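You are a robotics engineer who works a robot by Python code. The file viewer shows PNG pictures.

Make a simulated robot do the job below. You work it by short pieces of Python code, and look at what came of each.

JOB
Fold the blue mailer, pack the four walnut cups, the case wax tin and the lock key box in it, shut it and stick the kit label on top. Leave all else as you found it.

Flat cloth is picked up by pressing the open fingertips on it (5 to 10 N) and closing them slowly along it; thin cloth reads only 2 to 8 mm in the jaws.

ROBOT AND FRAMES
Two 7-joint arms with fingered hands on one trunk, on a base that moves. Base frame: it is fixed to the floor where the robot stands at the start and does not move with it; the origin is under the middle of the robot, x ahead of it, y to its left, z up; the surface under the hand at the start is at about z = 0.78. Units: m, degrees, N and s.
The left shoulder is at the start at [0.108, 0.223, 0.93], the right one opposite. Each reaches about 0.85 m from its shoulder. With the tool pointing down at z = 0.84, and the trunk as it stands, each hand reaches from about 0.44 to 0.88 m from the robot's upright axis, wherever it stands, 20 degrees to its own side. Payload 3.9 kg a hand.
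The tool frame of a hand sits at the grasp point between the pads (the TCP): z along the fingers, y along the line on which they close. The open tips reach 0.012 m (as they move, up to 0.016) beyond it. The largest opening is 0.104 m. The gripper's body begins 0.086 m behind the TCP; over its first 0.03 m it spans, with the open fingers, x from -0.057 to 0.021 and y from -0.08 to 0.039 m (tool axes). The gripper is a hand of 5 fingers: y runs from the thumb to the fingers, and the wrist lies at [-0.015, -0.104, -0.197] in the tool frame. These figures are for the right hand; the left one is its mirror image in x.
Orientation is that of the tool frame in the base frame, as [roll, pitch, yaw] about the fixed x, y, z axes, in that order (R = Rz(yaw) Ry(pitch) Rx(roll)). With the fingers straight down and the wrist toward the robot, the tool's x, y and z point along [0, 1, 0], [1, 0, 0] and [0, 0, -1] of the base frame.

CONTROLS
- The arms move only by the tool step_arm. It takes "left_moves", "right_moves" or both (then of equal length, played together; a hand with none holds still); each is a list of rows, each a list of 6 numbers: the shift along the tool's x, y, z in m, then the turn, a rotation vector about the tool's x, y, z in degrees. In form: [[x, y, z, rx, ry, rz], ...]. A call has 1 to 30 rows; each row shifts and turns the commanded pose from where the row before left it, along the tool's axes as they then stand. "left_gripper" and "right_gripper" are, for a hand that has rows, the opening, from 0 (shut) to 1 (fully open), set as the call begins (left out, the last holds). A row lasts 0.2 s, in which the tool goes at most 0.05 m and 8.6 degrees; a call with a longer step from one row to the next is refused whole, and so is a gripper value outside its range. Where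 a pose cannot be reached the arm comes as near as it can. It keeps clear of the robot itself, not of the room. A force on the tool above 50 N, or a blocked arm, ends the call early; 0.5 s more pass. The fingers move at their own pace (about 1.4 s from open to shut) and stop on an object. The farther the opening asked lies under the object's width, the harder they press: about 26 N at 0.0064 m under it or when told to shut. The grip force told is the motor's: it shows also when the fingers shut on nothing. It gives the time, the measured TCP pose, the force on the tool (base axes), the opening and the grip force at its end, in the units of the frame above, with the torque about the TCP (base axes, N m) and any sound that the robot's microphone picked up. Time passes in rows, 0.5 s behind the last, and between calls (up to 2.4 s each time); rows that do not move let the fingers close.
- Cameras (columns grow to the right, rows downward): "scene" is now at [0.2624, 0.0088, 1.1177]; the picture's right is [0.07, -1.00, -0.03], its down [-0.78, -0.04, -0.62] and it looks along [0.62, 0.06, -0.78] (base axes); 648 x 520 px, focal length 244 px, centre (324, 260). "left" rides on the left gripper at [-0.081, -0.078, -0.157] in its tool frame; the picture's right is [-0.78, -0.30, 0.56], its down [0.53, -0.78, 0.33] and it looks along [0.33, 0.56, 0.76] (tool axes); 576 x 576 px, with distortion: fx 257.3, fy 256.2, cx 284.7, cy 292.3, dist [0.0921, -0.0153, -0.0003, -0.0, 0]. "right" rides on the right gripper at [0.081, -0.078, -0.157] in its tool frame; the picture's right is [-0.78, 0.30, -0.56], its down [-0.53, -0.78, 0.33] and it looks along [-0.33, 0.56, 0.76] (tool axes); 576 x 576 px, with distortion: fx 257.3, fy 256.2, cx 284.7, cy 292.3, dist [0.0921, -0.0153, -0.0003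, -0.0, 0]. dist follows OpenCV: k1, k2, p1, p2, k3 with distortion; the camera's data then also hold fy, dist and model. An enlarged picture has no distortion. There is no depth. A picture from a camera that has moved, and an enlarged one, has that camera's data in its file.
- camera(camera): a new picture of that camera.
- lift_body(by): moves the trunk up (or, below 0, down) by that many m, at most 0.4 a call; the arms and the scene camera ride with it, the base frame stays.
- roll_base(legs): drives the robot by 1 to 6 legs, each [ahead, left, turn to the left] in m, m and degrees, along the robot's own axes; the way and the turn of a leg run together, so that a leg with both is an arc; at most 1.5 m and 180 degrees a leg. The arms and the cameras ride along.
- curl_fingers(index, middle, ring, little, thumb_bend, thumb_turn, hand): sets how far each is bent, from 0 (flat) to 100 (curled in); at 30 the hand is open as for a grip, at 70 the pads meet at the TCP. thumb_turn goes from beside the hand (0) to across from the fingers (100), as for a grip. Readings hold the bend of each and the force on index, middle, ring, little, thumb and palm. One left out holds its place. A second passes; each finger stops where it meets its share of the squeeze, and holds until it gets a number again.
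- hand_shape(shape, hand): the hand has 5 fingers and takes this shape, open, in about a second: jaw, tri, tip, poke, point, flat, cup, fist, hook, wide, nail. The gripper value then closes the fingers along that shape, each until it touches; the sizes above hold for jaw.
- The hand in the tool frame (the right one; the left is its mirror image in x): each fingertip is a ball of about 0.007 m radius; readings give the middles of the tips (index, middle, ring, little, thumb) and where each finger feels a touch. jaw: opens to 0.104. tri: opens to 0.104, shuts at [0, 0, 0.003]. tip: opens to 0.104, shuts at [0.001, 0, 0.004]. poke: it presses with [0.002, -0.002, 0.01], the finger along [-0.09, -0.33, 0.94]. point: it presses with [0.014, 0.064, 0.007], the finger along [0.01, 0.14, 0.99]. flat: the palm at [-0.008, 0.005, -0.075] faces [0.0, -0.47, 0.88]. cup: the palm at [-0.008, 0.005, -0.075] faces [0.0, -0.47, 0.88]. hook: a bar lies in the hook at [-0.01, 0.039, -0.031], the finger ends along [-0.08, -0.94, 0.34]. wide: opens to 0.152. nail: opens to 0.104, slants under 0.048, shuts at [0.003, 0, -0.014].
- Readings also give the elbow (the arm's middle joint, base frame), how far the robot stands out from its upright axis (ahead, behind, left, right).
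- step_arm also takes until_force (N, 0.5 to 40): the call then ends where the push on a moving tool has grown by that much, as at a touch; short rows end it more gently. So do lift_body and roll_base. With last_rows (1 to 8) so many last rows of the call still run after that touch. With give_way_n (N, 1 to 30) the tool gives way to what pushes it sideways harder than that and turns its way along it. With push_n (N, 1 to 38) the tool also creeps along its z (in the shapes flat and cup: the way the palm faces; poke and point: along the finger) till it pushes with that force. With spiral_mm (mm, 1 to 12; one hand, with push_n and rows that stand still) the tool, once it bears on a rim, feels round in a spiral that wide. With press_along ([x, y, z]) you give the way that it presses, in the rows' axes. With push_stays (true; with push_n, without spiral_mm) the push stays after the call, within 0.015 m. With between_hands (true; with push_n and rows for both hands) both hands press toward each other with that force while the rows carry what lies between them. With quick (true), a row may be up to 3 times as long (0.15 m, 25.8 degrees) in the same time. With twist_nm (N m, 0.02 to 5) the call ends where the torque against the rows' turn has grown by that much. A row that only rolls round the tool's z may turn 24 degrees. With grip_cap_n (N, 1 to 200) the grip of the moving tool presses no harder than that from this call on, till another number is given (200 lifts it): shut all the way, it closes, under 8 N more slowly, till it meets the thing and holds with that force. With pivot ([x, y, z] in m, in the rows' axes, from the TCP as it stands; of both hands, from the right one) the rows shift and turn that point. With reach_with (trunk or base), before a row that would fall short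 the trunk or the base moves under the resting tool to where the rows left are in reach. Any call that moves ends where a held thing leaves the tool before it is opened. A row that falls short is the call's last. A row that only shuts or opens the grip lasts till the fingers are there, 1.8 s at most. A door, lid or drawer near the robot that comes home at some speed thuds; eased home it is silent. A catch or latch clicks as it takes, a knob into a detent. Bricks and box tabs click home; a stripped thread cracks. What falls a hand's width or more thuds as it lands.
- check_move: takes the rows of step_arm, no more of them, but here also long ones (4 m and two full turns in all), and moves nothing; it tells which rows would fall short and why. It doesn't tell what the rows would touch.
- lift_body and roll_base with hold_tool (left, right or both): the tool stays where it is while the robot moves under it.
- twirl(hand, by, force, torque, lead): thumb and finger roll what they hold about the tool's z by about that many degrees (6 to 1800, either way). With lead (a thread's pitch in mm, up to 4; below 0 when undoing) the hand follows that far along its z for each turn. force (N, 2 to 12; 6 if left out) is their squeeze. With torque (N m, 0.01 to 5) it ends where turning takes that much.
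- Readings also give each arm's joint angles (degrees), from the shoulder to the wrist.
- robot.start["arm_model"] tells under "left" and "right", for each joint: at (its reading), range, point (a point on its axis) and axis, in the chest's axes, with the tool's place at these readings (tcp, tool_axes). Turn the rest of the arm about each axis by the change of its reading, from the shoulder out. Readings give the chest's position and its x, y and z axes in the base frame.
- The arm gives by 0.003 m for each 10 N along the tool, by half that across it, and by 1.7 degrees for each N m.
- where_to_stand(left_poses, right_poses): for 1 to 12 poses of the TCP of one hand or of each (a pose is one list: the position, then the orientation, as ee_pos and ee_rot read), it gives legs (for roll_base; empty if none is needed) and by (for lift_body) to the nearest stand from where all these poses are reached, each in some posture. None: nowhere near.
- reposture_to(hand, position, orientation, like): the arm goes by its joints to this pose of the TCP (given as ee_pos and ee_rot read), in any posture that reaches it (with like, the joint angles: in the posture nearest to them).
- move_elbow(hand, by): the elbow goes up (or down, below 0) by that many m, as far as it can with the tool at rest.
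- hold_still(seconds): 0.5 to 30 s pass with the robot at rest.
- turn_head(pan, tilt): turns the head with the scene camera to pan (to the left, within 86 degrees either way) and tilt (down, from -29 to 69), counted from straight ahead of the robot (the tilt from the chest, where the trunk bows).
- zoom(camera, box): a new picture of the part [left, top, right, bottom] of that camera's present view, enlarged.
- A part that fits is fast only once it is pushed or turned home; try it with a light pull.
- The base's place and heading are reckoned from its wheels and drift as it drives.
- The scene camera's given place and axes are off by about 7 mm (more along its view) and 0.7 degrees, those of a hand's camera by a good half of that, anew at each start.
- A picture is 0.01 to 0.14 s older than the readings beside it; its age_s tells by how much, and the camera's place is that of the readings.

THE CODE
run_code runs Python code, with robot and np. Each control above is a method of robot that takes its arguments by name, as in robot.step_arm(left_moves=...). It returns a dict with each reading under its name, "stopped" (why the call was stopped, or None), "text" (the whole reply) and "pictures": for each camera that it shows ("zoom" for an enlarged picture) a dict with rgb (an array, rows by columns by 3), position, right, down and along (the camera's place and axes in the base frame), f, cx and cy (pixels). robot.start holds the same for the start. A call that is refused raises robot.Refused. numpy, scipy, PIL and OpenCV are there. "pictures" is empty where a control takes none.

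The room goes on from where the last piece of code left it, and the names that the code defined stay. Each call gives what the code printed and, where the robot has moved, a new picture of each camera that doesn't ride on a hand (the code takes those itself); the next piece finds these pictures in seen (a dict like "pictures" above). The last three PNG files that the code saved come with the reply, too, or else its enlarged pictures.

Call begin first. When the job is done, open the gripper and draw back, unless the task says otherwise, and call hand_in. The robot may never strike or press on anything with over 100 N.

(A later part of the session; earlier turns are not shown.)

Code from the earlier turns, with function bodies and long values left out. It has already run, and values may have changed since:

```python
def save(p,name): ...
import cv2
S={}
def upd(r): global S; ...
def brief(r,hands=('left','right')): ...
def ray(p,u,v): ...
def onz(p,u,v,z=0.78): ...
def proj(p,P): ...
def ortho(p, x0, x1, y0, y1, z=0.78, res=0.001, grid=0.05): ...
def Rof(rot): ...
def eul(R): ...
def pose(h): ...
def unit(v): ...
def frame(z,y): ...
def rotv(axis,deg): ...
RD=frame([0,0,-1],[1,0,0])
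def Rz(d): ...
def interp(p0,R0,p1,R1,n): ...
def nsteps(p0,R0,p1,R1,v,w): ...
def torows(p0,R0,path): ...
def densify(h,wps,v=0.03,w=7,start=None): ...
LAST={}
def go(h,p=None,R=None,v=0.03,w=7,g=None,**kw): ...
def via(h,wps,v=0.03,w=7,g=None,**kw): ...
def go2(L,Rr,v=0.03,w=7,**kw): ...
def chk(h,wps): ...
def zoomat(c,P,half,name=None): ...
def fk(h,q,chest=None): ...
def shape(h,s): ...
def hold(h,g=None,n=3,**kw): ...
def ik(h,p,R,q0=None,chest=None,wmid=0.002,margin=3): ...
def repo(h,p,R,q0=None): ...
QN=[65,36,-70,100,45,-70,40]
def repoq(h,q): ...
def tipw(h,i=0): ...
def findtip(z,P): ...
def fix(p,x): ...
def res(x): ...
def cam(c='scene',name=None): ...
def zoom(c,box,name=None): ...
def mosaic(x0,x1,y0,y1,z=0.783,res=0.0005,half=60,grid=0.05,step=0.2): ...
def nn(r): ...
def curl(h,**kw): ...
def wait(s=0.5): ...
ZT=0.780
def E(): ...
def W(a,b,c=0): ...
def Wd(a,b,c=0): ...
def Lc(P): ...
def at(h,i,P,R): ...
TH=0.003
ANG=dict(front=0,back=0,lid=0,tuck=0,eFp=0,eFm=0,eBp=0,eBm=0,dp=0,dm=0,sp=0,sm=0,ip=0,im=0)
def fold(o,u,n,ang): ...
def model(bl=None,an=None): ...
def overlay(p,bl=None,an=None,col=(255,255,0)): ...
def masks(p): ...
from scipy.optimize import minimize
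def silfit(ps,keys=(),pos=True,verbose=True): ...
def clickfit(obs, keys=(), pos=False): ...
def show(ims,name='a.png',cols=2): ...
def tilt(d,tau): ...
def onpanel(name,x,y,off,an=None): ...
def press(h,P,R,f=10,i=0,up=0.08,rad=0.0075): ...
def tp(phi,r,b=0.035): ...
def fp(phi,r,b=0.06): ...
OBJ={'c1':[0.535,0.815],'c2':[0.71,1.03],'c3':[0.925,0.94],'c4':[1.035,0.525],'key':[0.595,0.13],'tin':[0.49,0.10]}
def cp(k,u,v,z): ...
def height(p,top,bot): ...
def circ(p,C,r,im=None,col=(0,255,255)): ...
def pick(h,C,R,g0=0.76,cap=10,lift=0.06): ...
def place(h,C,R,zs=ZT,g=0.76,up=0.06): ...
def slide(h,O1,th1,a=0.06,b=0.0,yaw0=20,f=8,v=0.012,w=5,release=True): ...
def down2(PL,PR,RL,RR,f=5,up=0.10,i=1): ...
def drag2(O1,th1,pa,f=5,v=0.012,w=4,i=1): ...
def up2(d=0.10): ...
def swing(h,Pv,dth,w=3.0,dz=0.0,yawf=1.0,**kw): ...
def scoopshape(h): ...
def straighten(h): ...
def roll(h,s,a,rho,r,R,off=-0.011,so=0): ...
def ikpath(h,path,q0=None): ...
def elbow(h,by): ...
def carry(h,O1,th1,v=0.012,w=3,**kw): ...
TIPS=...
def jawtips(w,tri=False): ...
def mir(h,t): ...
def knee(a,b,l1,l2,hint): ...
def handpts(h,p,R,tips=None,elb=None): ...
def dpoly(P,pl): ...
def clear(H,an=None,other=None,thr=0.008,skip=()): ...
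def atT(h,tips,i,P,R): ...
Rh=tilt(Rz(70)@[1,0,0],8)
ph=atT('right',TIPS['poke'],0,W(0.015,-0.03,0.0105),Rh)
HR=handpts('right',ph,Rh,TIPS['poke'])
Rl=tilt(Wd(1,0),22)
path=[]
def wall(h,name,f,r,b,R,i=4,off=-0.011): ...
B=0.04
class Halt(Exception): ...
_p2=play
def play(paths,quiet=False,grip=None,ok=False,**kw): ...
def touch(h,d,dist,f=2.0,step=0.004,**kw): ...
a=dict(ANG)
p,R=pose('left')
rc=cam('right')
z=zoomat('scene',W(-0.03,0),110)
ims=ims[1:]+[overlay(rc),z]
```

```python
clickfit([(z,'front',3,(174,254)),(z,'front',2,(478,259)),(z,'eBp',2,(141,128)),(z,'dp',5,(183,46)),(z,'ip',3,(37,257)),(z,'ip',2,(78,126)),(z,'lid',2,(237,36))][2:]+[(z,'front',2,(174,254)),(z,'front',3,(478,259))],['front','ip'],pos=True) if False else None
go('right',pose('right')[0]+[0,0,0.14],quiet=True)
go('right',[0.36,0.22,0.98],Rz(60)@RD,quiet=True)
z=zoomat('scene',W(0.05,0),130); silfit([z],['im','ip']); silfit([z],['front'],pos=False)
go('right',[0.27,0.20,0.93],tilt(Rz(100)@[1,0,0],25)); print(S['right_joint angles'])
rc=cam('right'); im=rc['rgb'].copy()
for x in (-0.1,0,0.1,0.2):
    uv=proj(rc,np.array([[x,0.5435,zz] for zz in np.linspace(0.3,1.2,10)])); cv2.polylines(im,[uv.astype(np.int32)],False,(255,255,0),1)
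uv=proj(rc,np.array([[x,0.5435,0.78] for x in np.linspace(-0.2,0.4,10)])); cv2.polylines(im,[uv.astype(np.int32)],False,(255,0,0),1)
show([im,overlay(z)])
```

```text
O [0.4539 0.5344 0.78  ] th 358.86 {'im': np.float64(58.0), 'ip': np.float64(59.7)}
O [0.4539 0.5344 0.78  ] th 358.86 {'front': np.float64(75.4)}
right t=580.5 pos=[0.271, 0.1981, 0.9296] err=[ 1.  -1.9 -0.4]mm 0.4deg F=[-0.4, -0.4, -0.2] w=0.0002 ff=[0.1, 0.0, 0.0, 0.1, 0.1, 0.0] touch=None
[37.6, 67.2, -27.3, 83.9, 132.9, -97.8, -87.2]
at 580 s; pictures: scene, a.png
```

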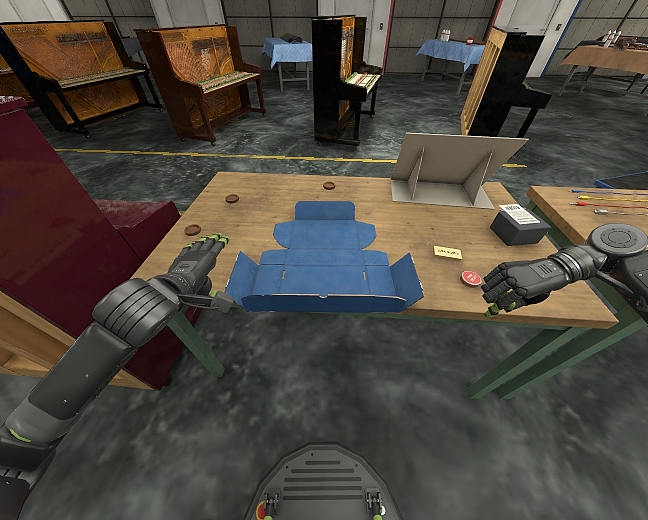

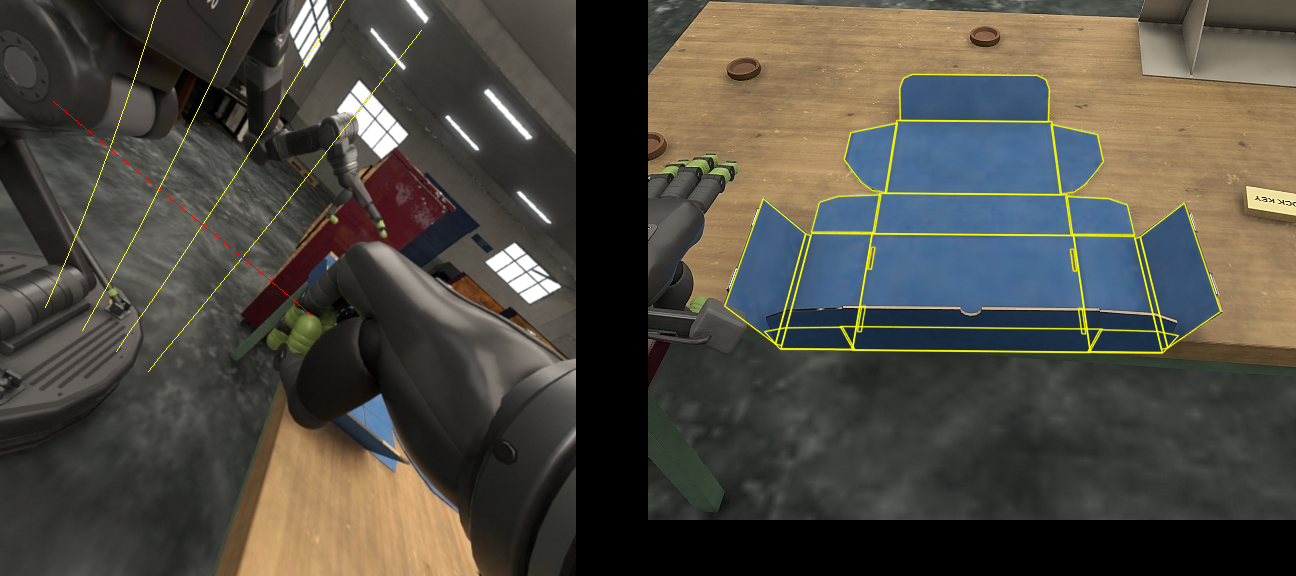

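```python
clickfit([(z,'front',2,(202,309)),(z,'front',3,(452,311))],['front'])
go2(([0.36,0.85,1.0],Rz(-15)@RD),([0.36,0.25,1.02],Rz(40)@RD),quiet=True)
shape('left','point'); curl('left',index=5); curl('left',index=5); print(S['left_fingertips'],S['left_bend'])
r=upd(robot.roll_base(legs=[[0.29,0.0,0]])); print(S['robot x, y, heading'],r['stopped'],S['right_elbow'],S['left_elbow'])
go('left',[0.62,0.98,1.02],None,quiet=True)
def findcup(guess,c='scene',half=40,h=0.0155,rad=0.028):
    z=zoomat(c,[guess[0],guess[1],ZT+0.008],half); im=z['rgb'].astype(float); r,g,b=im[...,0],im[...,1],im[...,2]
    m=cv2.GaussianBlur((((r>g*1.42)&(r>b*1.5))|((g>r*1.05)&(g<80)&(g>b*1.1))).astype(np.float32),(0,0),2.5)-0.4
    t=np.linspace(0,2*np.pi,40); ring=rad*np.stack([np.cos(t),np.sin(t),0*t],1)
    def hull(x): 
        C=np.array([guess[0]+x[0]/1000,guess[1]+x[1]/1000,ZT]); return cv2.convexHull(np.round(np.vstack([proj(z,C+ring+[0,0,0.001]),proj(z,C+ring+[0,0,h])])*8).astype(np.int32))
    def cost(x):
        k=np.zeros(m.shape,np.uint8); cv2.fillPoly(k,[hull(x)],255,cv2.LINE_AA,3); return -(k/255.*m).sum()
    x=min(([i,j] for i in range(-30,31,10) for j in range(-30,31,10)),key=cost); x=np.array(x,float)
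    x=minimize(cost,x,method='Nelder-Mead',options=dict(initial_simplex=np.vstack([x,x+5*np.eye(2)]),xatol=0.1,fatol=1)).x
    o=np.ascontiguousarray(z['rgb'].copy()); cv2.polylines(o,[hull(x)],True,(0,255,255),1,cv2.LINE_AA,3)
    return np.array([guess[0]+x[0]/1000,guess[1]+x[1]/1000,ZT+h]),o
OBJ['c4'],i4=findcup(OBJ['c4']); OBJ['c3'],i3=findcup(OBJ['c3']); print(OBJ['c4'],OBJ['c3']); show([i4,i3])
Rl=tilt([1,-0.35,0],10); ikpath('left',[(at('left',0,OBJ['c4']+[0,0,0.03],Rl),Rl),(at('left',0,OBJ['c4'],Rl),Rl)])
```

```text
O [0.4539 0.5344 0.78  ] th 358.86 {'front': 90.7} res [-7. -1. -1. -0.]
[[-0.0111, 0.0908, -0.0188], [0.01, -0.0073, -0.0579], [0.024, -0.0092, -0.0632], [0.0377, -0.0097, -0.0665], [-0.0176, 0.0307, -0.0263]] [6.0, 100.0, 100.0, 100.0, 99.0, 87.0]
[0.1866, 0.5378, -0.7] None [0.3452, 0.0243, 1.0801] [0.3578, 1.0252, 1.0058]
[1.04370358 0.49843767 0.7955    ] [0.93788358 0.92018007 0.7955    ]
[0.966 0.537 0.791] [ 76. -11. -72.   7.  65. -23.   2.] 30.6 5.1 elbow [0.52 0.68 1.05]
[0.966 0.537 0.761] [ 73. -11. -73.   7.  63. -20.   3.] 38.3 5.8 elbow [0.51 0.68 1.03]
at 591 s; pictures: scene, a.png
```

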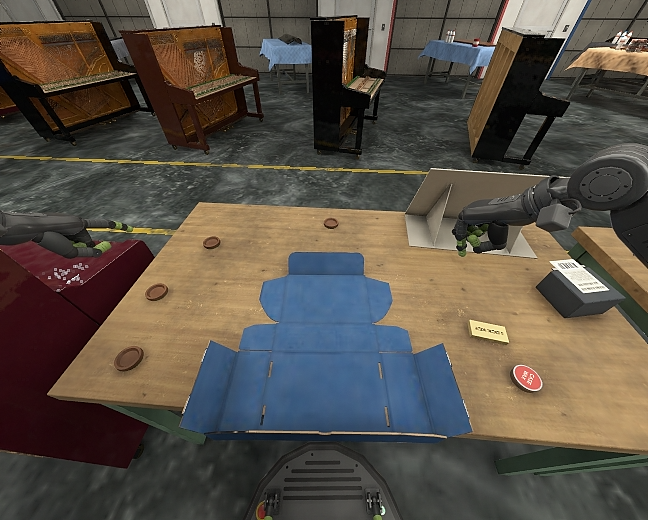

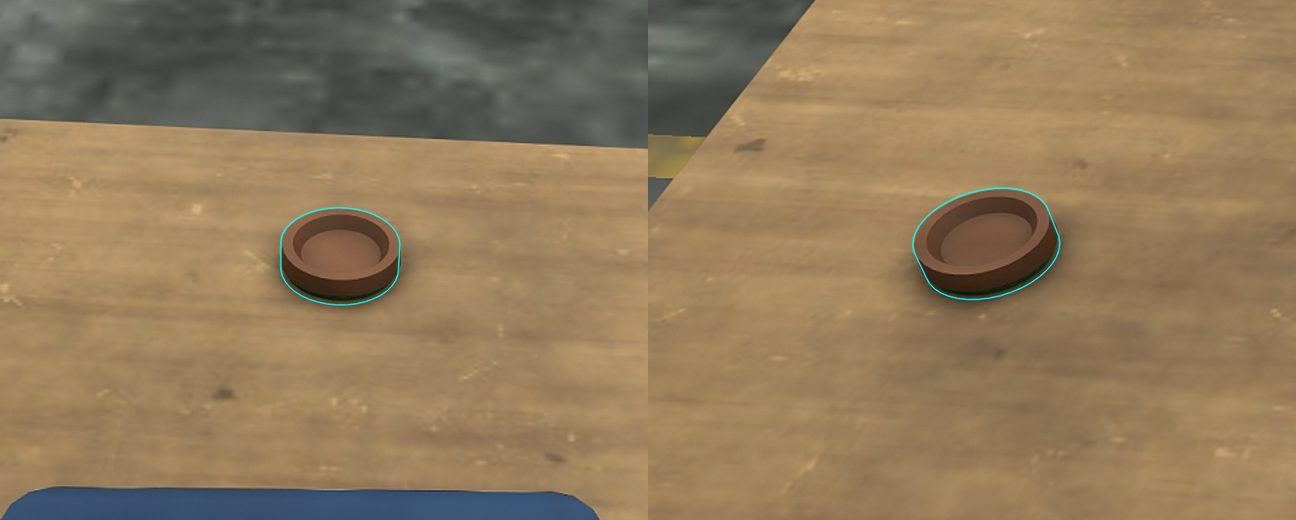

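```python
r=upd(robot.roll_base(legs=[[0.0,-0.07,-25]])); print(S['robot x, y, heading'],r['stopped'])
upd(robot.turn_head(pan=25,tilt=42))
OBJ['c4'],i4=findcup(OBJ['c4']); print(OBJ['c4'])
Rl=tilt([1,-0.35,0],0); ikpath('left',[(at('left',0,OBJ['c4']+[0,0,0.03],Rl),Rl),(at('left',0,OBJ['c4'],Rl),Rl)])
print(clear(handpts('left',at('left',0,OBJ['c4'],Rl),Rl),thr=0.02))
go('left',at('left',0,OBJ['c4']+[0,0,0.07],Rl),Rl)
go('left',at('left',0,OBJ['c4']+[0,0,0.015],Rl),Rl,v=0.015); print(tipw('left'))
show([i4,zoomat('scene',OBJ['c4'],50),cam('left')])
```

```text
[0.1715, 0.4703, -26.1] None
[1.04419171 0.49038278 0.7955    ]
[0.962 0.531 0.807] [ 65.  33. -45.  43.  49. -53.   9.] 0.0 0.0 elbow [0.59 0.7  1.02]
[0.962 0.531 0.777] [ 64.  32. -49.  39.  52. -48.   8.] 0.0 0.0 elbow [0.59 0.69 1.01]
{'thd/table': 14, 'f0d/table': 7, 'th1/table': 15}
left t=597.1 pos=[0.9606, 0.5328, 0.8457] err=[-1.6  1.9 -1. ]mm 0.2deg F=[0.8, 0.6, -0.2] w=0.0455 ff=[0.0, 0.0, 0.0, 0.0, 0.1, 0.0] touch=None
left t=598.3 pos=[0.9642, 0.5269, 0.7926] err=[ 2.  -4.   0.9]mm 0.3deg F=[-0.4, 0.2, 0.2] w=0.0455 ff=[0.1, 0.0, 0.0, 0.1, 0.0, 0.0] touch=None
[1.04645959 0.48680177 0.81122209]
at 598 s; pictures: scene, a.png
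```

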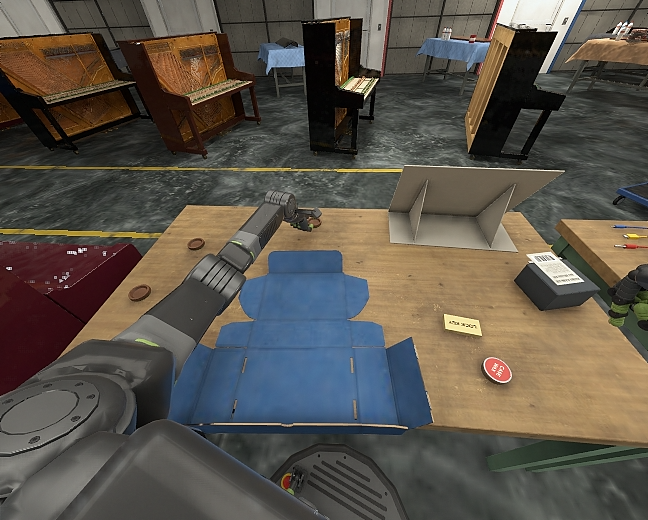

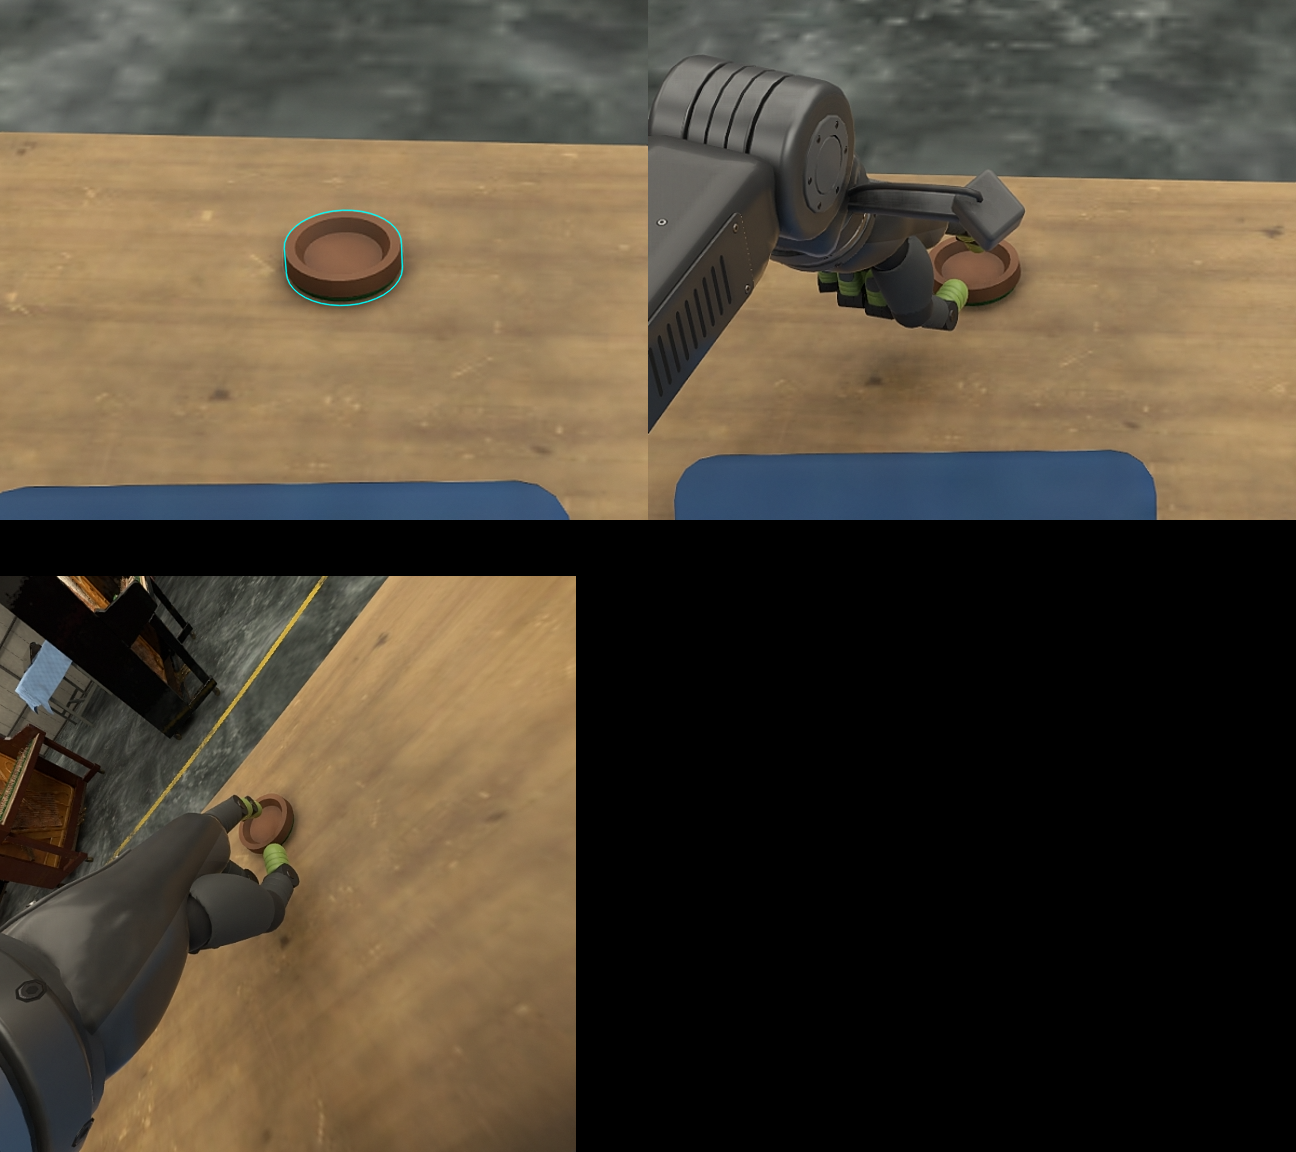

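```python
go('left',at('left',0,OBJ['c4']+[0,0,0.008],Rl),Rl,quiet=True)
touch('left',[0,0,-1],0.016,1.5,0.002); print(tipw('left'))
zt=tipw('left')[2]+0.0005
via('left',[(at('left',0,[1.01,0.62,zt],Rl),Rl),(at('left',0,[0.97,0.73,zt],Rl),Rl),(at('left',0,[0.87,0.78,zt],Rl),Rl)],v=0.012,until_force=5)
go('left',pose('left')[0]+[0,0,0.10],quiet=True)
go('left',[0.72,0.55,0.98],Rz(-30)@RD,quiet=True)
shape('left','tri'); hold('left',0.76,8)
OBJ['c4'],i4=findcup([0.88,0.775]); OBJ['c3'],i3=findcup(OBJ['c3']); print(OBJ['c4'],OBJ['c3']); show([i4,i3])
```

```text
left t=601.0 pos=[0.9615, 0.5333, 0.7737] err=[-0.6  1.1  4.4]mm 0.8deg F=[0.0, 0.2, 3.6] w=0.0445 ff=[3.7, 0.0, 0.1, 0.0, 0.1, 0.1] touch=[[-0.0098, 0.0882, -0.0123], None, None, None, None]
  NOTE: ["stopped in row 8 (left hand): the force on the tool changed by as much as was asked; the commanded pose now lies on the row's line, as far along as the tool got"]
[1.0418232  0.49447971 0.79028371]
left t=617.1 pos=[0.793, 0.8227, 0.7759] err=[3.4 3.5 0.6]mm 0.4deg F=[0.3, 0.0, -0.1] w=0.0505 ff=[0.0, 0.1, 0.1, 0.0, 0.0, 0.0] touch=None
[0.93942578 0.73901823 0.7955    ] [0.94084745 0.91243592 0.7955    ]
at 624 s; pictures: scene, a.png
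```

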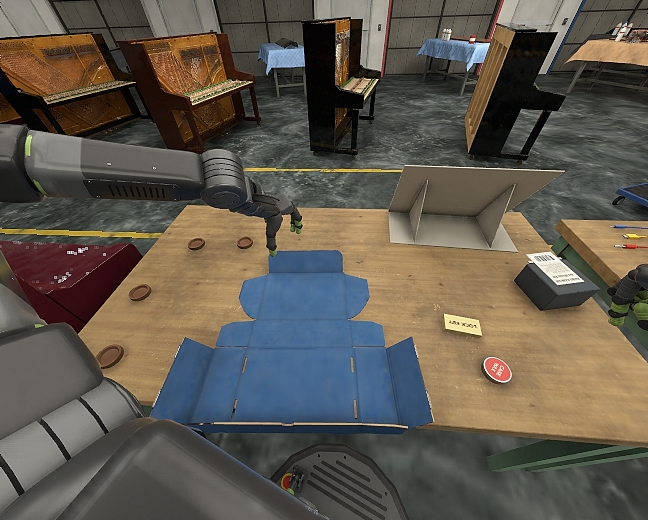

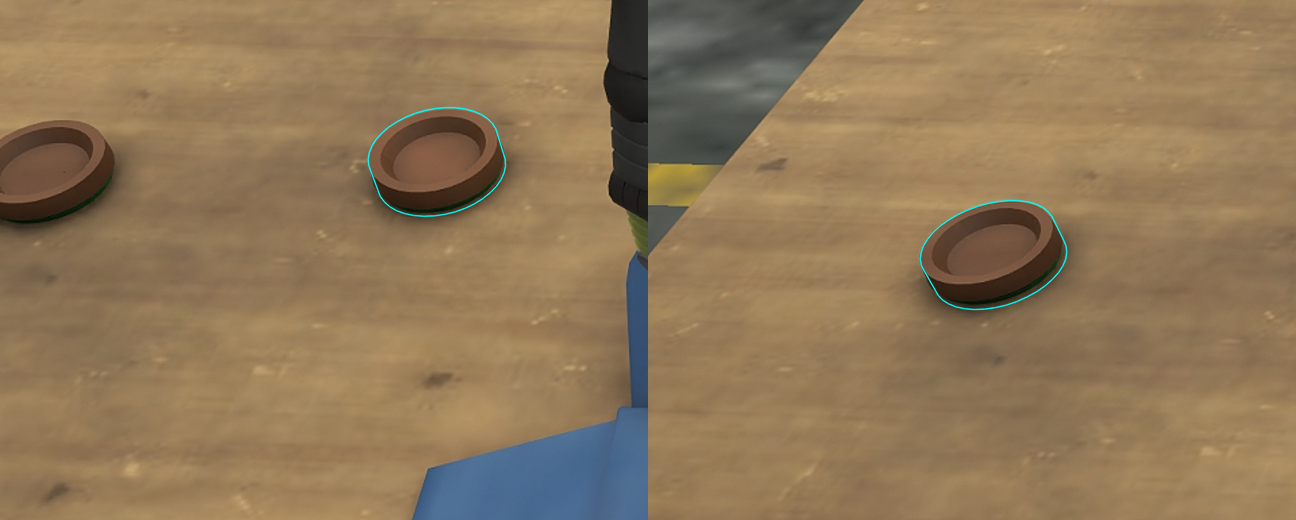

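```python
def pick(h,C,R,g0=0.76,cap=10,lift=0.06,zs=ZT):
    go(h,[C[0],C[1],zs+0.06],R,g=g0,quiet=True)
    go(h,[C[0],C[1],zs+0.021],R,v=0.008,quiet=True,until_force=5)
    touch(h,[0,0,-1],0.016,2.0,0.002,quiet=True)
    p,_=pose(h); go(h,[C[0],C[1],p[2]+0.002],R,quiet=True)
    hold(h,0.0,8,grip_cap_n=cap)
    print('grip',S[h+'_ee_pos'],S[h+'_grip_width'],S[h+'_finger forces'],S[h+'_wrist_force'])
    p,_=pose(h); LAST['zg']=p[2]-zs+ZT
    go(h,p+[0,0,lift],v=0.012)
    if S[h+'_grip_width']<0.03: raise Halt('nothing held')
for k,tgt,yaw in (('c4',[0.625,0.94],5),('c3',[0.72,0.87],20)):
    Rl=Rz(yaw)@RD; ikpath('left',[(np.r_[OBJ[k][:2],0.793],Rl)])
    go('left',np.r_[OBJ[k][:2],0.90],Rl,quiet=True)
    pick('left',OBJ[k],Rl)
    place('left',tgt,Rz(10)@RD); OBJ[k]=np.r_[tgt,0.7955]
go('left',[0.66,0.66,1.0],Rz(-30)@RD,quiet=True)
```

```text
[0.939 0.739 0.793] [-63. 138.   0.  69.  91.  -6.  73.] 26.8 2.2 elbow [0.59 0.76 1.22]
left t=629.6 pos=[0.9393, 0.7392, 0.811] err=[-0.1  0.2 10. ]mm 0.2deg F=[-1.1, 0.0, -0.7] w=0.0798 ff=[0.1, 0.0, 0.1, 0.1, 0.1, 0.0] touch=None
  NOTE: ['left hand out of reach, approached as far as the arm can: row 5 (row 5: joint 1 at its end (1 is at the shoulder); short by 0.008 m and 0.0 degrees)']
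left t=630.1 pos=[0.9382, 0.7374, 0.8101] err=[-1.1 -1.8 15.1]mm 0.1deg F=[-0.6, -0.5, -0.4] w=0.0798 ff=[0.1, 0.0, 0.0, 0.0, 0.0, 0.1] touch=None
  NOTE: ['left hand out of reach, approached as far as the arm can: row 2 (row 2: joint 1 at its end (1 is at the shoulder); short by 0.003 m and 0.0 degrees)']
grip [0.9398, 0.7406, 0.8114] 0.0002 [0.1, 0.0, 0.0, 0.0, 0.0, 0.0] [0.3, -0.5, 0.5]
left t=636.7 pos=[0.9387, 0.7382, 0.8715] err=[-1.1 -2.4  0.1]mm 0.4deg F=[0.1, 0.1, 0.2] w=0.0002 ff=[0.0, 0.0, 0.1, 0.0, 0.1, 0.0] touch=None
Traceback (most recent call last):
  File "code55", line 15, in <module>
    pick('left',OBJ[k],Rl)
    ~~~~^^^^^^^^^^^^^^^^^^
  File "code55", line 11, in pick
    if S[h+'_grip_width']<0.03: raise Halt('nothing held')
                                ^^^^^^^^^^^^^^^^^^^^^^^^^^
Halt: nothing held
at 637 s; pictures: scene
```

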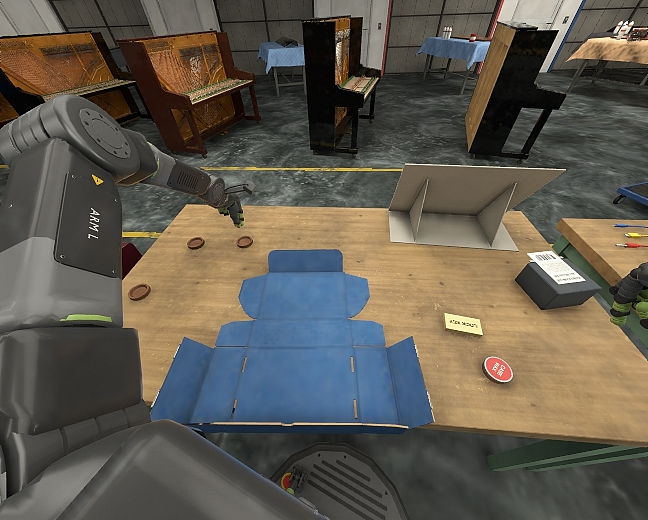

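```python
print(S['left_joint angles'])
go('left',[0.88,0.72,0.93],Rz(-10)@RD,g=0.76,quiet=True); print(S['left_joint angles'])
repo('left',[0.88,0.72,0.93],Rz(-10)@RD,[70,50,-50,60,50,-50,20])
Rl=Rz(5)@RD; ikpath('left',[(np.r_[OBJ['c4'][:2],0.793],Rl),(np.r_[OBJ['c3'][:2],0.793],Rz(20)@RD),([0.625,0.94,0.8],Rz(10)@RD)])
```

```text
[-55.1, 138.8, -1.0, 66.5, 130.5, -15.1, 32.1]
[-33.6, 132.6, -5.3, 85.1, 121.7, -15.7, 21.3]
ik [ 68.  75. -59.  83.  68. -61.  26.] 0.0 0.0
left [0.881, 0.7192, 0.9288] [180.0, -0.1, 80.2] [64.4, 74.4, -54.8, 84.0, 66.3, -62.0, 26.0] None
[0.939 0.739 0.793] [ 55.  57. -51.  58.  51. -51.  34.] 0.0 0.0 elbow [0.55 0.83 1.03]
[0.941 0.912 0.793] [ 53.  59. -38.  35.  54. -47.  20.] 0.0 0.0 elbow [0.54 0.84 1.04]
[0.625 0.94  0.8  ] [-12. 122. -67. 112. 132.  27.   7.] 0.0 0.0 elbow [0.46 0.9  1.29]
at 642 s; pictures: scene
```

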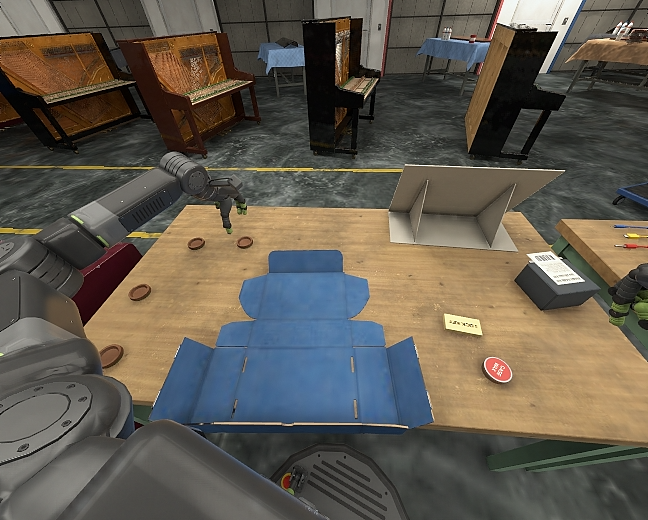

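```python
def base_to(x,y,hd):
    x0,y0,h0=S['robot x, y, heading']; d=Rz(-h0)@[x-x0,y-y0,0]
    r=upd(robot.roll_base(legs=[[float(d[0]),float(d[1]),0.],[0.,0.,float(hd-h0)]] if abs(hd-h0)>1 else [[float(d[0]),float(d[1]),0.]]))
    print('base',S['robot x, y, heading'],r['stopped'])
    if r['stopped']: raise Halt(r['stopped'])
base_to(0.185,0.57,-11); upd(robot.turn_head(pan=20,tilt=42))
go('left',[0.78,0.70,1.0],Rz(-10)@RD,quiet=True); print(S['left_joint angles'])
OBJ['c4'],i4=findcup(OBJ['c4']); OBJ['c3'],i3=findcup(OBJ['c3']); print(OBJ['c4'],OBJ['c3']); show([i4,i3])
for k,tgt,yaw in (('c4',[0.625,0.93],0),):
    Rl=Rz(yaw)@RD; ikpath('left',[(np.r_[OBJ[k][:2],0.793],Rl)])
    go('left',np.r_[OBJ[k][:2],0.88],Rl,quiet=True)
    pick('left',OBJ[k],Rl); print(S['left_joint angles'])
    go('left',[0.76,0.85,0.85],Rz(0)@RD,quiet=True); elbow('left',-0.1)
    place('left',tgt,Rz(0)@RD); OBJ[k]=np.r_[tgt,0.7955]; print(S['left_joint angles'])
```

```text
base [0.1838, 0.5785, -10.8] None
[78.0, 47.2, -58.0, 101.6, 54.8, -87.1, 46.5]
[0.93929045 0.74070931 0.7955    ] [0.94132078 0.91507127 0.7955    ]
[0.939 0.741 0.793] [ 68.  25. -59.  42.  43. -52.  29.] 0.0 0.0 elbow [0.55 0.86 1.02]
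left t=655.3 pos=[0.9414, 0.7413, 0.7916] err=[0.4 0.1 4.5]mm 0.1deg F=[-0.3, 1.1, 0.6] w=0.0768 ff=[0.0, 0.8, 0.0, 0.1, 0.0, 0.0] touch=[None, [0.0135, 0.0463, 0.0117], None, None, None]
  NOTE: ["stopped in row 8 (left hand): the force on the tool changed by as much as was asked; the commanded pose now lies on the row's line, as far along as the tool got"]
grip [0.9395, 0.7421, 0.795] 0.049 [5.2, 4.8, 0.1, 0.0, 9.8, 0.0] [0.2, -0.4, 0.4]
left t=660.1 pos=[0.9384, 0.7415, 0.8545] err=[-1.1 -0.6 -0.5]mm 0.1deg F=[1.2, 0.1, -0.4] w=0.049 ff=[5.2, 4.7, 0.0, 0.0, 9.9, 0.1] touch=[[-0.0083, 0.0265, 0.0038], [0.0056, 0.0273, 0.0043], None, None, [-0.0008, -0.0276, 0.0032]]
[73.3, 29.5, -60.7, 50.9, 46.1, -60.7, 31.5]
elbow [0.4078, 1.018, 0.9643] [29.6, 52.5, -19.3, 104.2, 38.3, -76.6, 34.5] None
left t=669.6 pos=[0.6227, 0.9267, 0.7941] err=[-0.2 -0.4  9.3]mm 0.1deg F=[0.5, 0.6, -0.1] w=0.0484 ff=[5.3, 4.4, 0.1, 0.1, 9.6, 0.0] touch=[[-0.0073, 0.0263, 0.0036], [0.007, 0.0269, 0.003], None, None, [-0.0017, -0.0281, 0.0025]]
  NOTE: ["stopped in row 5 (left hand): the force on the tool changed by as much as was asked; the commanded pose now lies on the row's line, as far along as the tool got"]
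placed [0.6227, 0.9267, 0.7941] [0.5, 0.6, -0.1]
[-25.7, 62.5, 26.6, 127.3, 46.8, -69.0, 35.2]
at 673 s; pictures: scene, a.png
```

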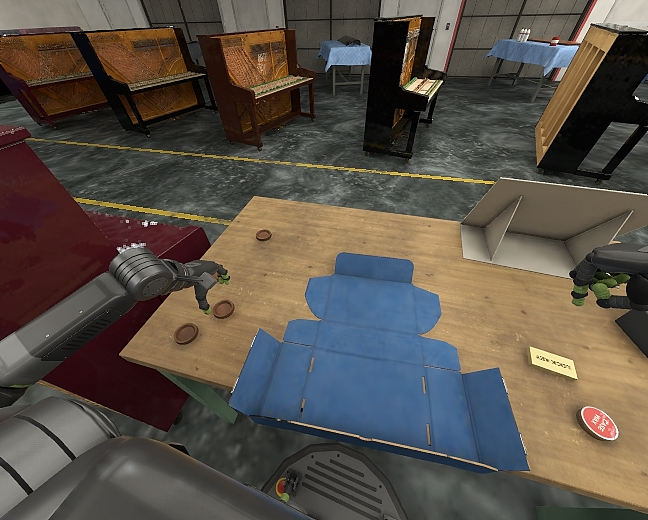

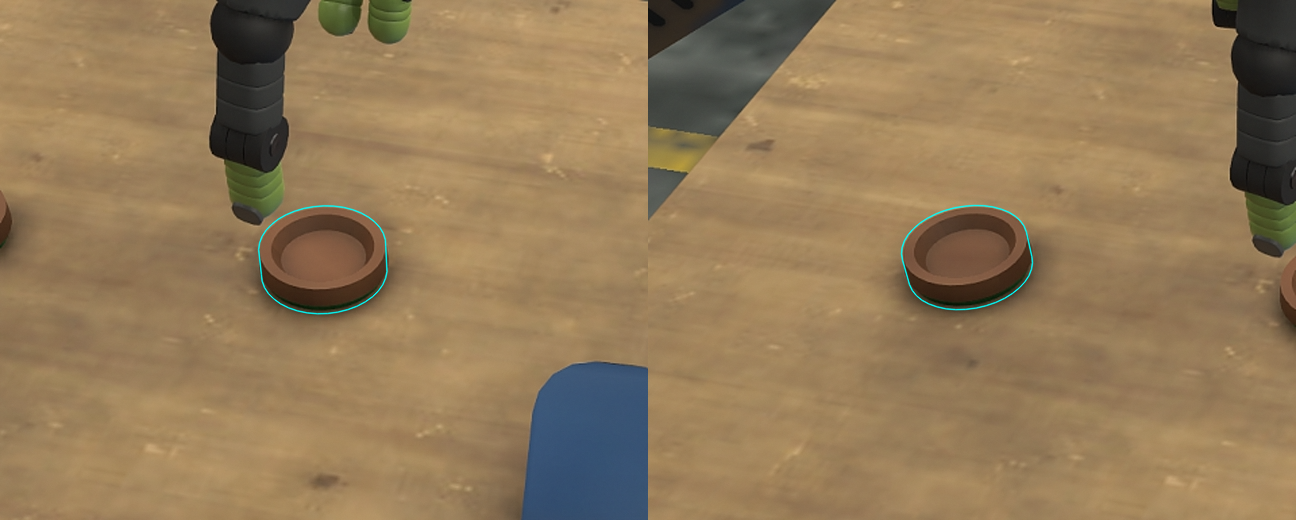

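```python
k,tgt='c3',[0.72,0.865]
Rl=Rz(15)@RD
go('left',np.r_[OBJ[k][:2],0.88],Rl,quiet=True); print(S['left_joint angles'])
pick('left',OBJ[k],Rl); print(S['left_joint angles'])
place('left',tgt,Rz(0)@RD); OBJ[k]=np.r_[tgt,0.7955]; print(S['left_joint angles'])
go('left',pose('left')[0]+[0,0,0.1],quiet=True)
base_to(0.11,0.57,0); upd(robot.turn_head(pan=0,tilt=48))
shape('left','poke'); shape('right','tri'); hold('right',0.45,8,grip_cap_n=10)
go2(([0.50,0.95,0.97],Rz(-40)@RD),([0.55,0.20,1.0],Rz(20)@RD),quiet=True)
print(S['left_joint angles'],S['right_joint angles'])
z=zoomat('scene',W(0.08,0),170); silfit([z],['im','ip','tuck']); show([overlay(z)])
```

```text
[66.3, 34.2, -28.6, 45.5, 29.5, -66.7, 20.6]
left t=682.0 pos=[0.9406, 0.914, 0.7923] err=[-0.3 -0.1  6.4]mm 0.1deg F=[-0.3, 0.2, 1.3] w=0.0803 ff=[0.1, 1.1, 0.0, 0.0, 0.0, 0.1] touch=[None, [0.0118, 0.0482, 0.0114], None, None, None]
  NOTE: ["stopped in row 7 (left hand): the force on the tool changed by as much as was asked; the commanded pose now lies on the row's line, as far along as the tool got"]
grip [0.9416, 0.9149, 0.7941] 0.0479 [5.0, 5.0, 0.0, 0.0, 9.5, 0.1] [1.3, 0.2, 0.0]
left t=687.4 pos=[0.9434, 0.9158, 0.8539] err=[ 1.8  0.9 -0.2]mm 0.1deg F=[0.2, -0.1, -0.2] w=0.0479 ff=[4.9, 4.9, 0.0, 0.0, 9.6, 0.0] touch=[[-0.0085, 0.024, 0.004], [0.0068, 0.025, 0.004], None, None, [-0.0012, -0.0303, 0.0036]]
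[64.8, 33.0, -27.6, 43.1, 27.9, -63.8, 20.4]
left t=693.9 pos=[0.7191, 0.8651, 0.7929] err=[ 1.9 -0.8  7. ]mm 0.0deg F=[-0.4, 0.3, 0.8] w=0.0466 ff=[4.9, 4.4, 0.1, 0.0, 9.6, 0.0] touch=[[-0.0095, 0.0243, 0.0036], [0.0068, 0.0246, 0.0038], None, None, [-0.0013, -0.0296, 0.003]]
  NOTE: ["stopped in row 6 (left hand): the force on the tool changed by as much as was asked; the commanded pose now lies on the row's line, as far along as the tool got"]
placed [0.7191, 0.8651, 0.7929] [-0.4, 0.3, 0.8]
[19.1, 58.9, -13.4, 113.2, 40.6, -75.4, 38.5]
base [0.1104, 0.5651, 0.2] None
[8.6, 69.9, 16.0, 113.9, 91.2, -81.8, -19.1] [53.9, 81.8, -35.4, 114.0, 85.1, -69.5, 9.9]
O [0.4571 0.5313 0.78  ] th 357.99 {'im': np.float64(56.7), 'ip': np.float64(59.9), 'tuck': np.float64(60.6)}
at 710 s; pictures: scene, a.png
```

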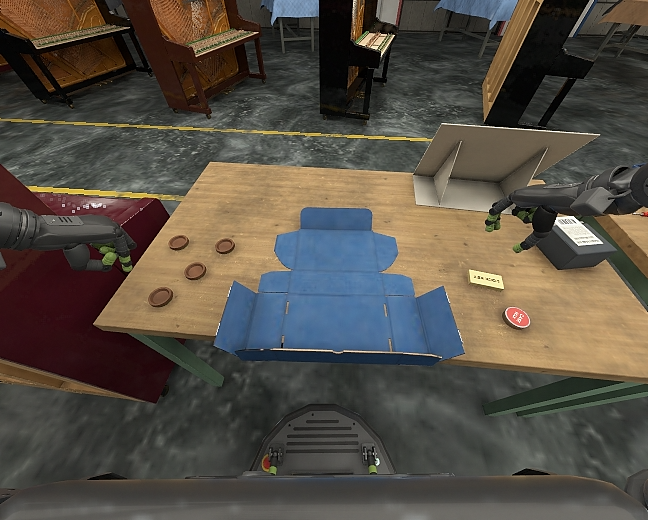

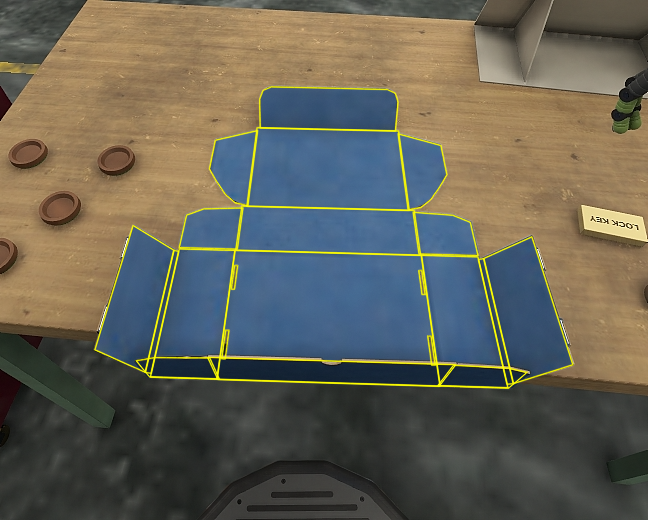

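```python
Rh=tilt(Rz(-80)@[1,0,0],3); ph=atT('left',TIPS['poke'],0,W(-0.005,0.06,0.0105),Rh); HL=handpts('left',ph,Rh,TIPS['poke']); ikpath('left',[(ph,Rh)],QN)
def lidpose(fb):
    be=min(14,fb*0.7); an={'back':fb,'lid':be,'tuck':60}
    tau=np.interp(fb+be,[0,30,106],[-3,2,58])
    return onpanel('tuck',0.054,-0.04,-0.0015,an),tilt(Wd(1,0),tau),an
for fb in (0,20,50,70,92):
    p,R,an=lidpose(fb); print(fb,clear(handpts('right',p,R,jawtips(0.003,True)),an,HL,skip=('f0d','f1d','thd')),clear(HL,an,skip=('f0d',)))
ikpath('right',[lidpose(fb)[:2] for fb in (0,20,50,70,92)],QN)
```

```text
[0.456 0.592 0.794] [ 50.  40. -70. 118.  65. -56. -12.] 0.0 0.0 elbow [0.33 0.98 0.97]
0 {'hands': (226, 'wrist', 'palm')} {}
20 {'th1/tuck': 2, 'hands': (208, 'cam', 'wrist')} {}
50 {'th1/tuck': 0, 'hands': (141, 'cam', 'wrist')} {}
70 {'th1/tuck': -1, 'hands': (131, 'cam', 'wrist')} {}
92 {'th1/tuck': -2, 'hands': (110, 'cam', 'cam')} {}
[0.816 0.479 0.829] [ 78.   6. -74.  38.  48. -59.  39.] 0.0 0.0 elbow [0.45 0.33 1.06]
[0.752 0.481 0.957] [ 89.  23. -81.  79.  48. -74.  61.] 0.0 0.0 elbow [0.45 0.23 1.12]
[0.637 0.485 1.039] [102.  34. -94. 121.  32. -88.  92.] 0.0 0.0 elbow [0.42 0.18 1.18]
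[0.544 0.488 1.055] [ 119.   24. -114.  141.   27. -106.  121.] 4.4 0.9 elbow [0.42 0.22 1.26]
[0.442 0.492 1.036] [ 141.  -20. -125.  141.   64. -112.  169.] 42.1 11.5 elbow [0.35 0.47 1.35]
at 710 s; pictures: none, as the robot has not moved
```

```python
def lidpose(fb):
    be=min(14,fb*0.7); an={'back':fb,'lid':be,'tuck':60}
    tau=np.interp(fb+be,[0,30,106],[-8,2,62])
    return onpanel('tuck',0.057,-0.04,-0.0015,an),tilt(Wd(1,0),tau),an
go('left',[0.47,0.70,0.95],Rh,quiet=True)
press('left',W(-0.005,0.06,TH),Rh,12,up=0.13)
p,R,an=lidpose(0)
via('right',[(p+[-0.05,-0.08,0.12],R),(p+[0.008,0,0.06],R),(p,R)],v=0.02,quiet=True)
hold('right',0.0,8); print(S['right_grip_width'],S['right_finger forces'],S['right_wrist_force'],S['right_joint angles'])
ims=[]
for fs in ((3,6,10,15,20,25),(30,35,40,45,50)):
    via('right',[lidpose(f)[:2] for f in fs],v=0.010,until_force=7); print(S['right_joint angles'],S['left_wrist_force'])
    a=dict(ANG);a.update(lidpose(fs[-1])[2]); ims+=[overlay(zoomat('scene',W(0.1,0,0.05),170),an=a),cam('left')]
show(ims)
```

```text
left t=716.3 pos=[0.4583, 0.5932, 0.7934] err=[ 2.1  0.4 13.2]mm 0.2deg F=[-0.1, -0.4, 0.3] w=0.0002 ff=[0.5, 0.0, 0.0, 0.0, 0.1, 0.0] touch=[[-0.0049, 0.002, 0.0105], None, None, None, None]
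  NOTE: ["stopped in row 5 (left hand): the force on the tool changed by as much as was asked; the commanded pose now lies on the row's line, as far along as the tool got"]
press left [-0.0033  0.0592  0.0098] [1.5, -1.3, 10.1] [10.3, 0.0, 0.0, 0.0, 0.0, 0.1]
0.0031 [3.6, 4.1, 0.1, 0.1, 7.3, 0.0] [1.6, -1.3, -0.2] [79.5, -0.4, -66.1, 25.2, 48.8, -61.1, 29.4]
right t=736.8 pos=[0.7354, 0.4794, 0.9747] err=[-0.6 -2.1 -3.1]mm 0.0deg F=[0.2, 0.5, -1.7] w=0.0014 ff=[3.5, 3.8, 0.0, 0.0, 6.9, 0.0] touch=[[0.0083, 0.005, 0.0036], [-0.009, 0.0047, 0.0027], None, None, [-0.0003, 0.0012, 0.0035]]
[80.2, 24.2, -68.1, 88.7, 36.7, -82.3, 59.5] [0.7, -2.7, 11.5]
right t=742.1 pos=[0.6349, 0.4864, 1.0428] err=[-0.7  1.3  1.7]mm 0.1deg F=[-0.1, 1.2, -1.2] w=0.0014 ff=[3.9, 4.1, 0.0, 0.0, 7.2, 0.0] touch=[[0.01, 0.0041, 0.004], [-0.0094, 0.004, 0.0041], None, None, [-0.0002, 0.0009, 0.0026]]
[80.8, 31.6, -70.9, 122.9, 20.3, -97.4, 75.6] [-0.1, -2.4, 11.9]
at 742 s; pictures: scene, a.png
```

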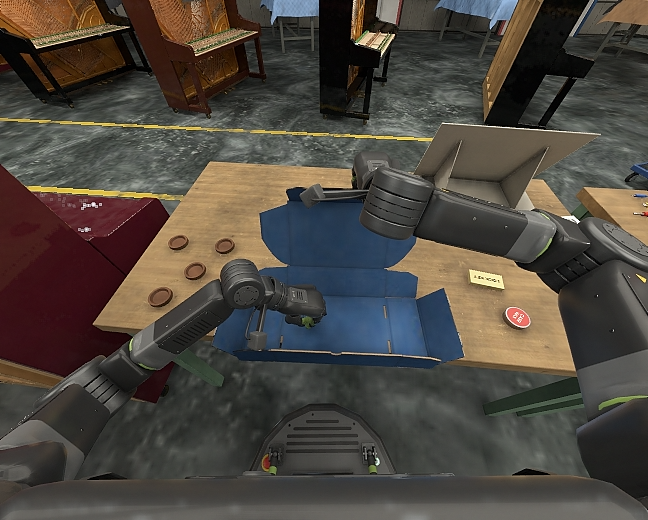

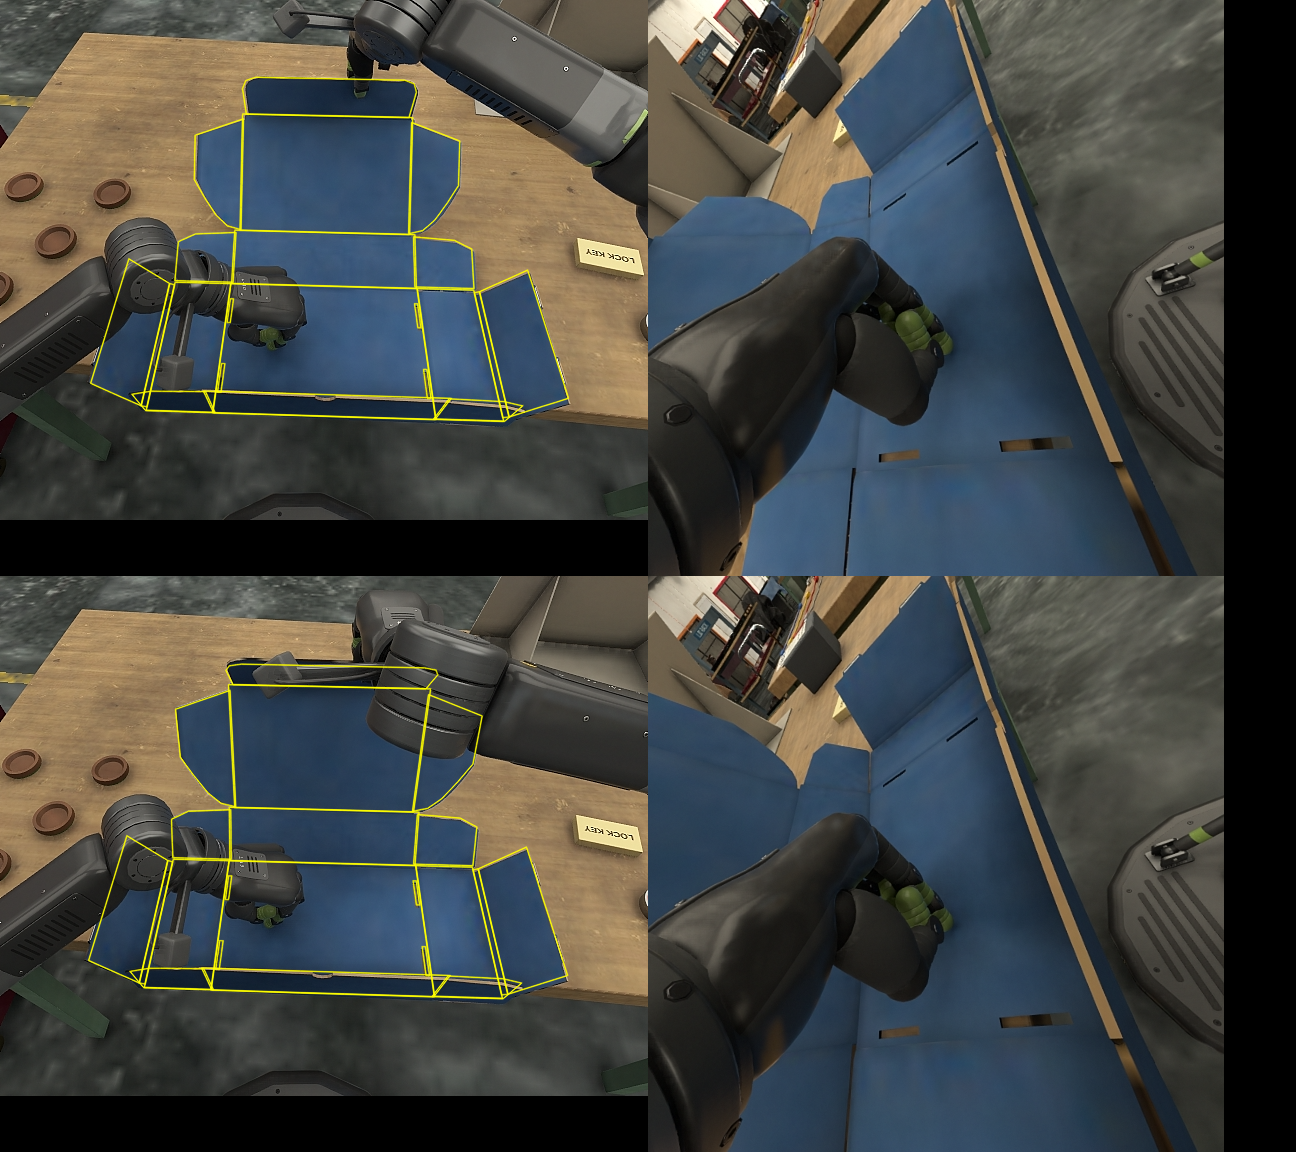

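```python
r=upd(robot.roll_base(legs=[[-0.16,0,0]],hold_tool='both')); brief(r); print(S['robot x, y, heading'],S['right_joint angles'],S['left_joint angles'])
ims=[]
for fs in ((55,60,65,70),(75,80,85,90,94)):
    via('right',[lidpose(f)[:2] for f in fs],v=0.010,until_force=7); print(S['right_joint angles'],S['left_wrist_force'])
    a=dict(ANG);a.update(lidpose(fs[-1])[2]); ims+=[overlay(zoomat('scene',W(0.1,0,0.05),150),an=a),cam('left')]
show(ims)
```

```text
t 746.0 stopped: None
  left pos [0.4608, 0.5887, 0.7902] rot [176.7, -0.1, 9.6] F [-2.3, -1.0, 10.0] w 0.0002 gf 0.1
  right pos [0.6358, 0.4834, 1.0424] rot [151.2, 0.0, 87.8] F [1.5, 1.1, -0.4] w 0.0014 gf 10.2
[-0.0479, 0.5658, -0.3] [83.6, 22.9, -70.5, 86.2, 21.3, -72.2, 64.2] [49.5, 19.8, -46.5, 80.8, 70.7, -71.5, -42.6]
right t=750.2 pos=[0.5413, 0.4882, 1.0575] err=[-0.5 -0.1  0.3]mm 0.3deg F=[0.1, 1.3, -0.4] w=0.0019 ff=[4.2, 4.5, 0.1, 0.1, 7.9, 0.0] touch=[[0.0092, 0.0046, 0.0039], [-0.0081, 0.0054, 0.0038], None, None, [0.0006, 0.0011, 0.0024]]
[77.5, 30.5, -73.8, 114.6, 0.1, -84.9, 76.6] [-1.7, -0.9, 12.3]
right t=755.3 pos=[0.4295, 0.4934, 1.0341] err=[-1.   1.2  1.2]mm 0.3deg F=[0.9, 2.9, 1.2] w=0.0019 ff=[4.7, 5.1, 0.1, 0.0, 8.4, 0.0] touch=[[0.009, 0.006, 0.0055], [-0.0085, 0.005, 0.0054], None, None, [0.0011, 0.0014, 0.0017]]
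[67.7, 31.8, -89.0, 133.1, -35.3, -100.5, 82.5] [-0.6, -2.3, 12.7]
at 755 s; pictures: scene, a.png
```

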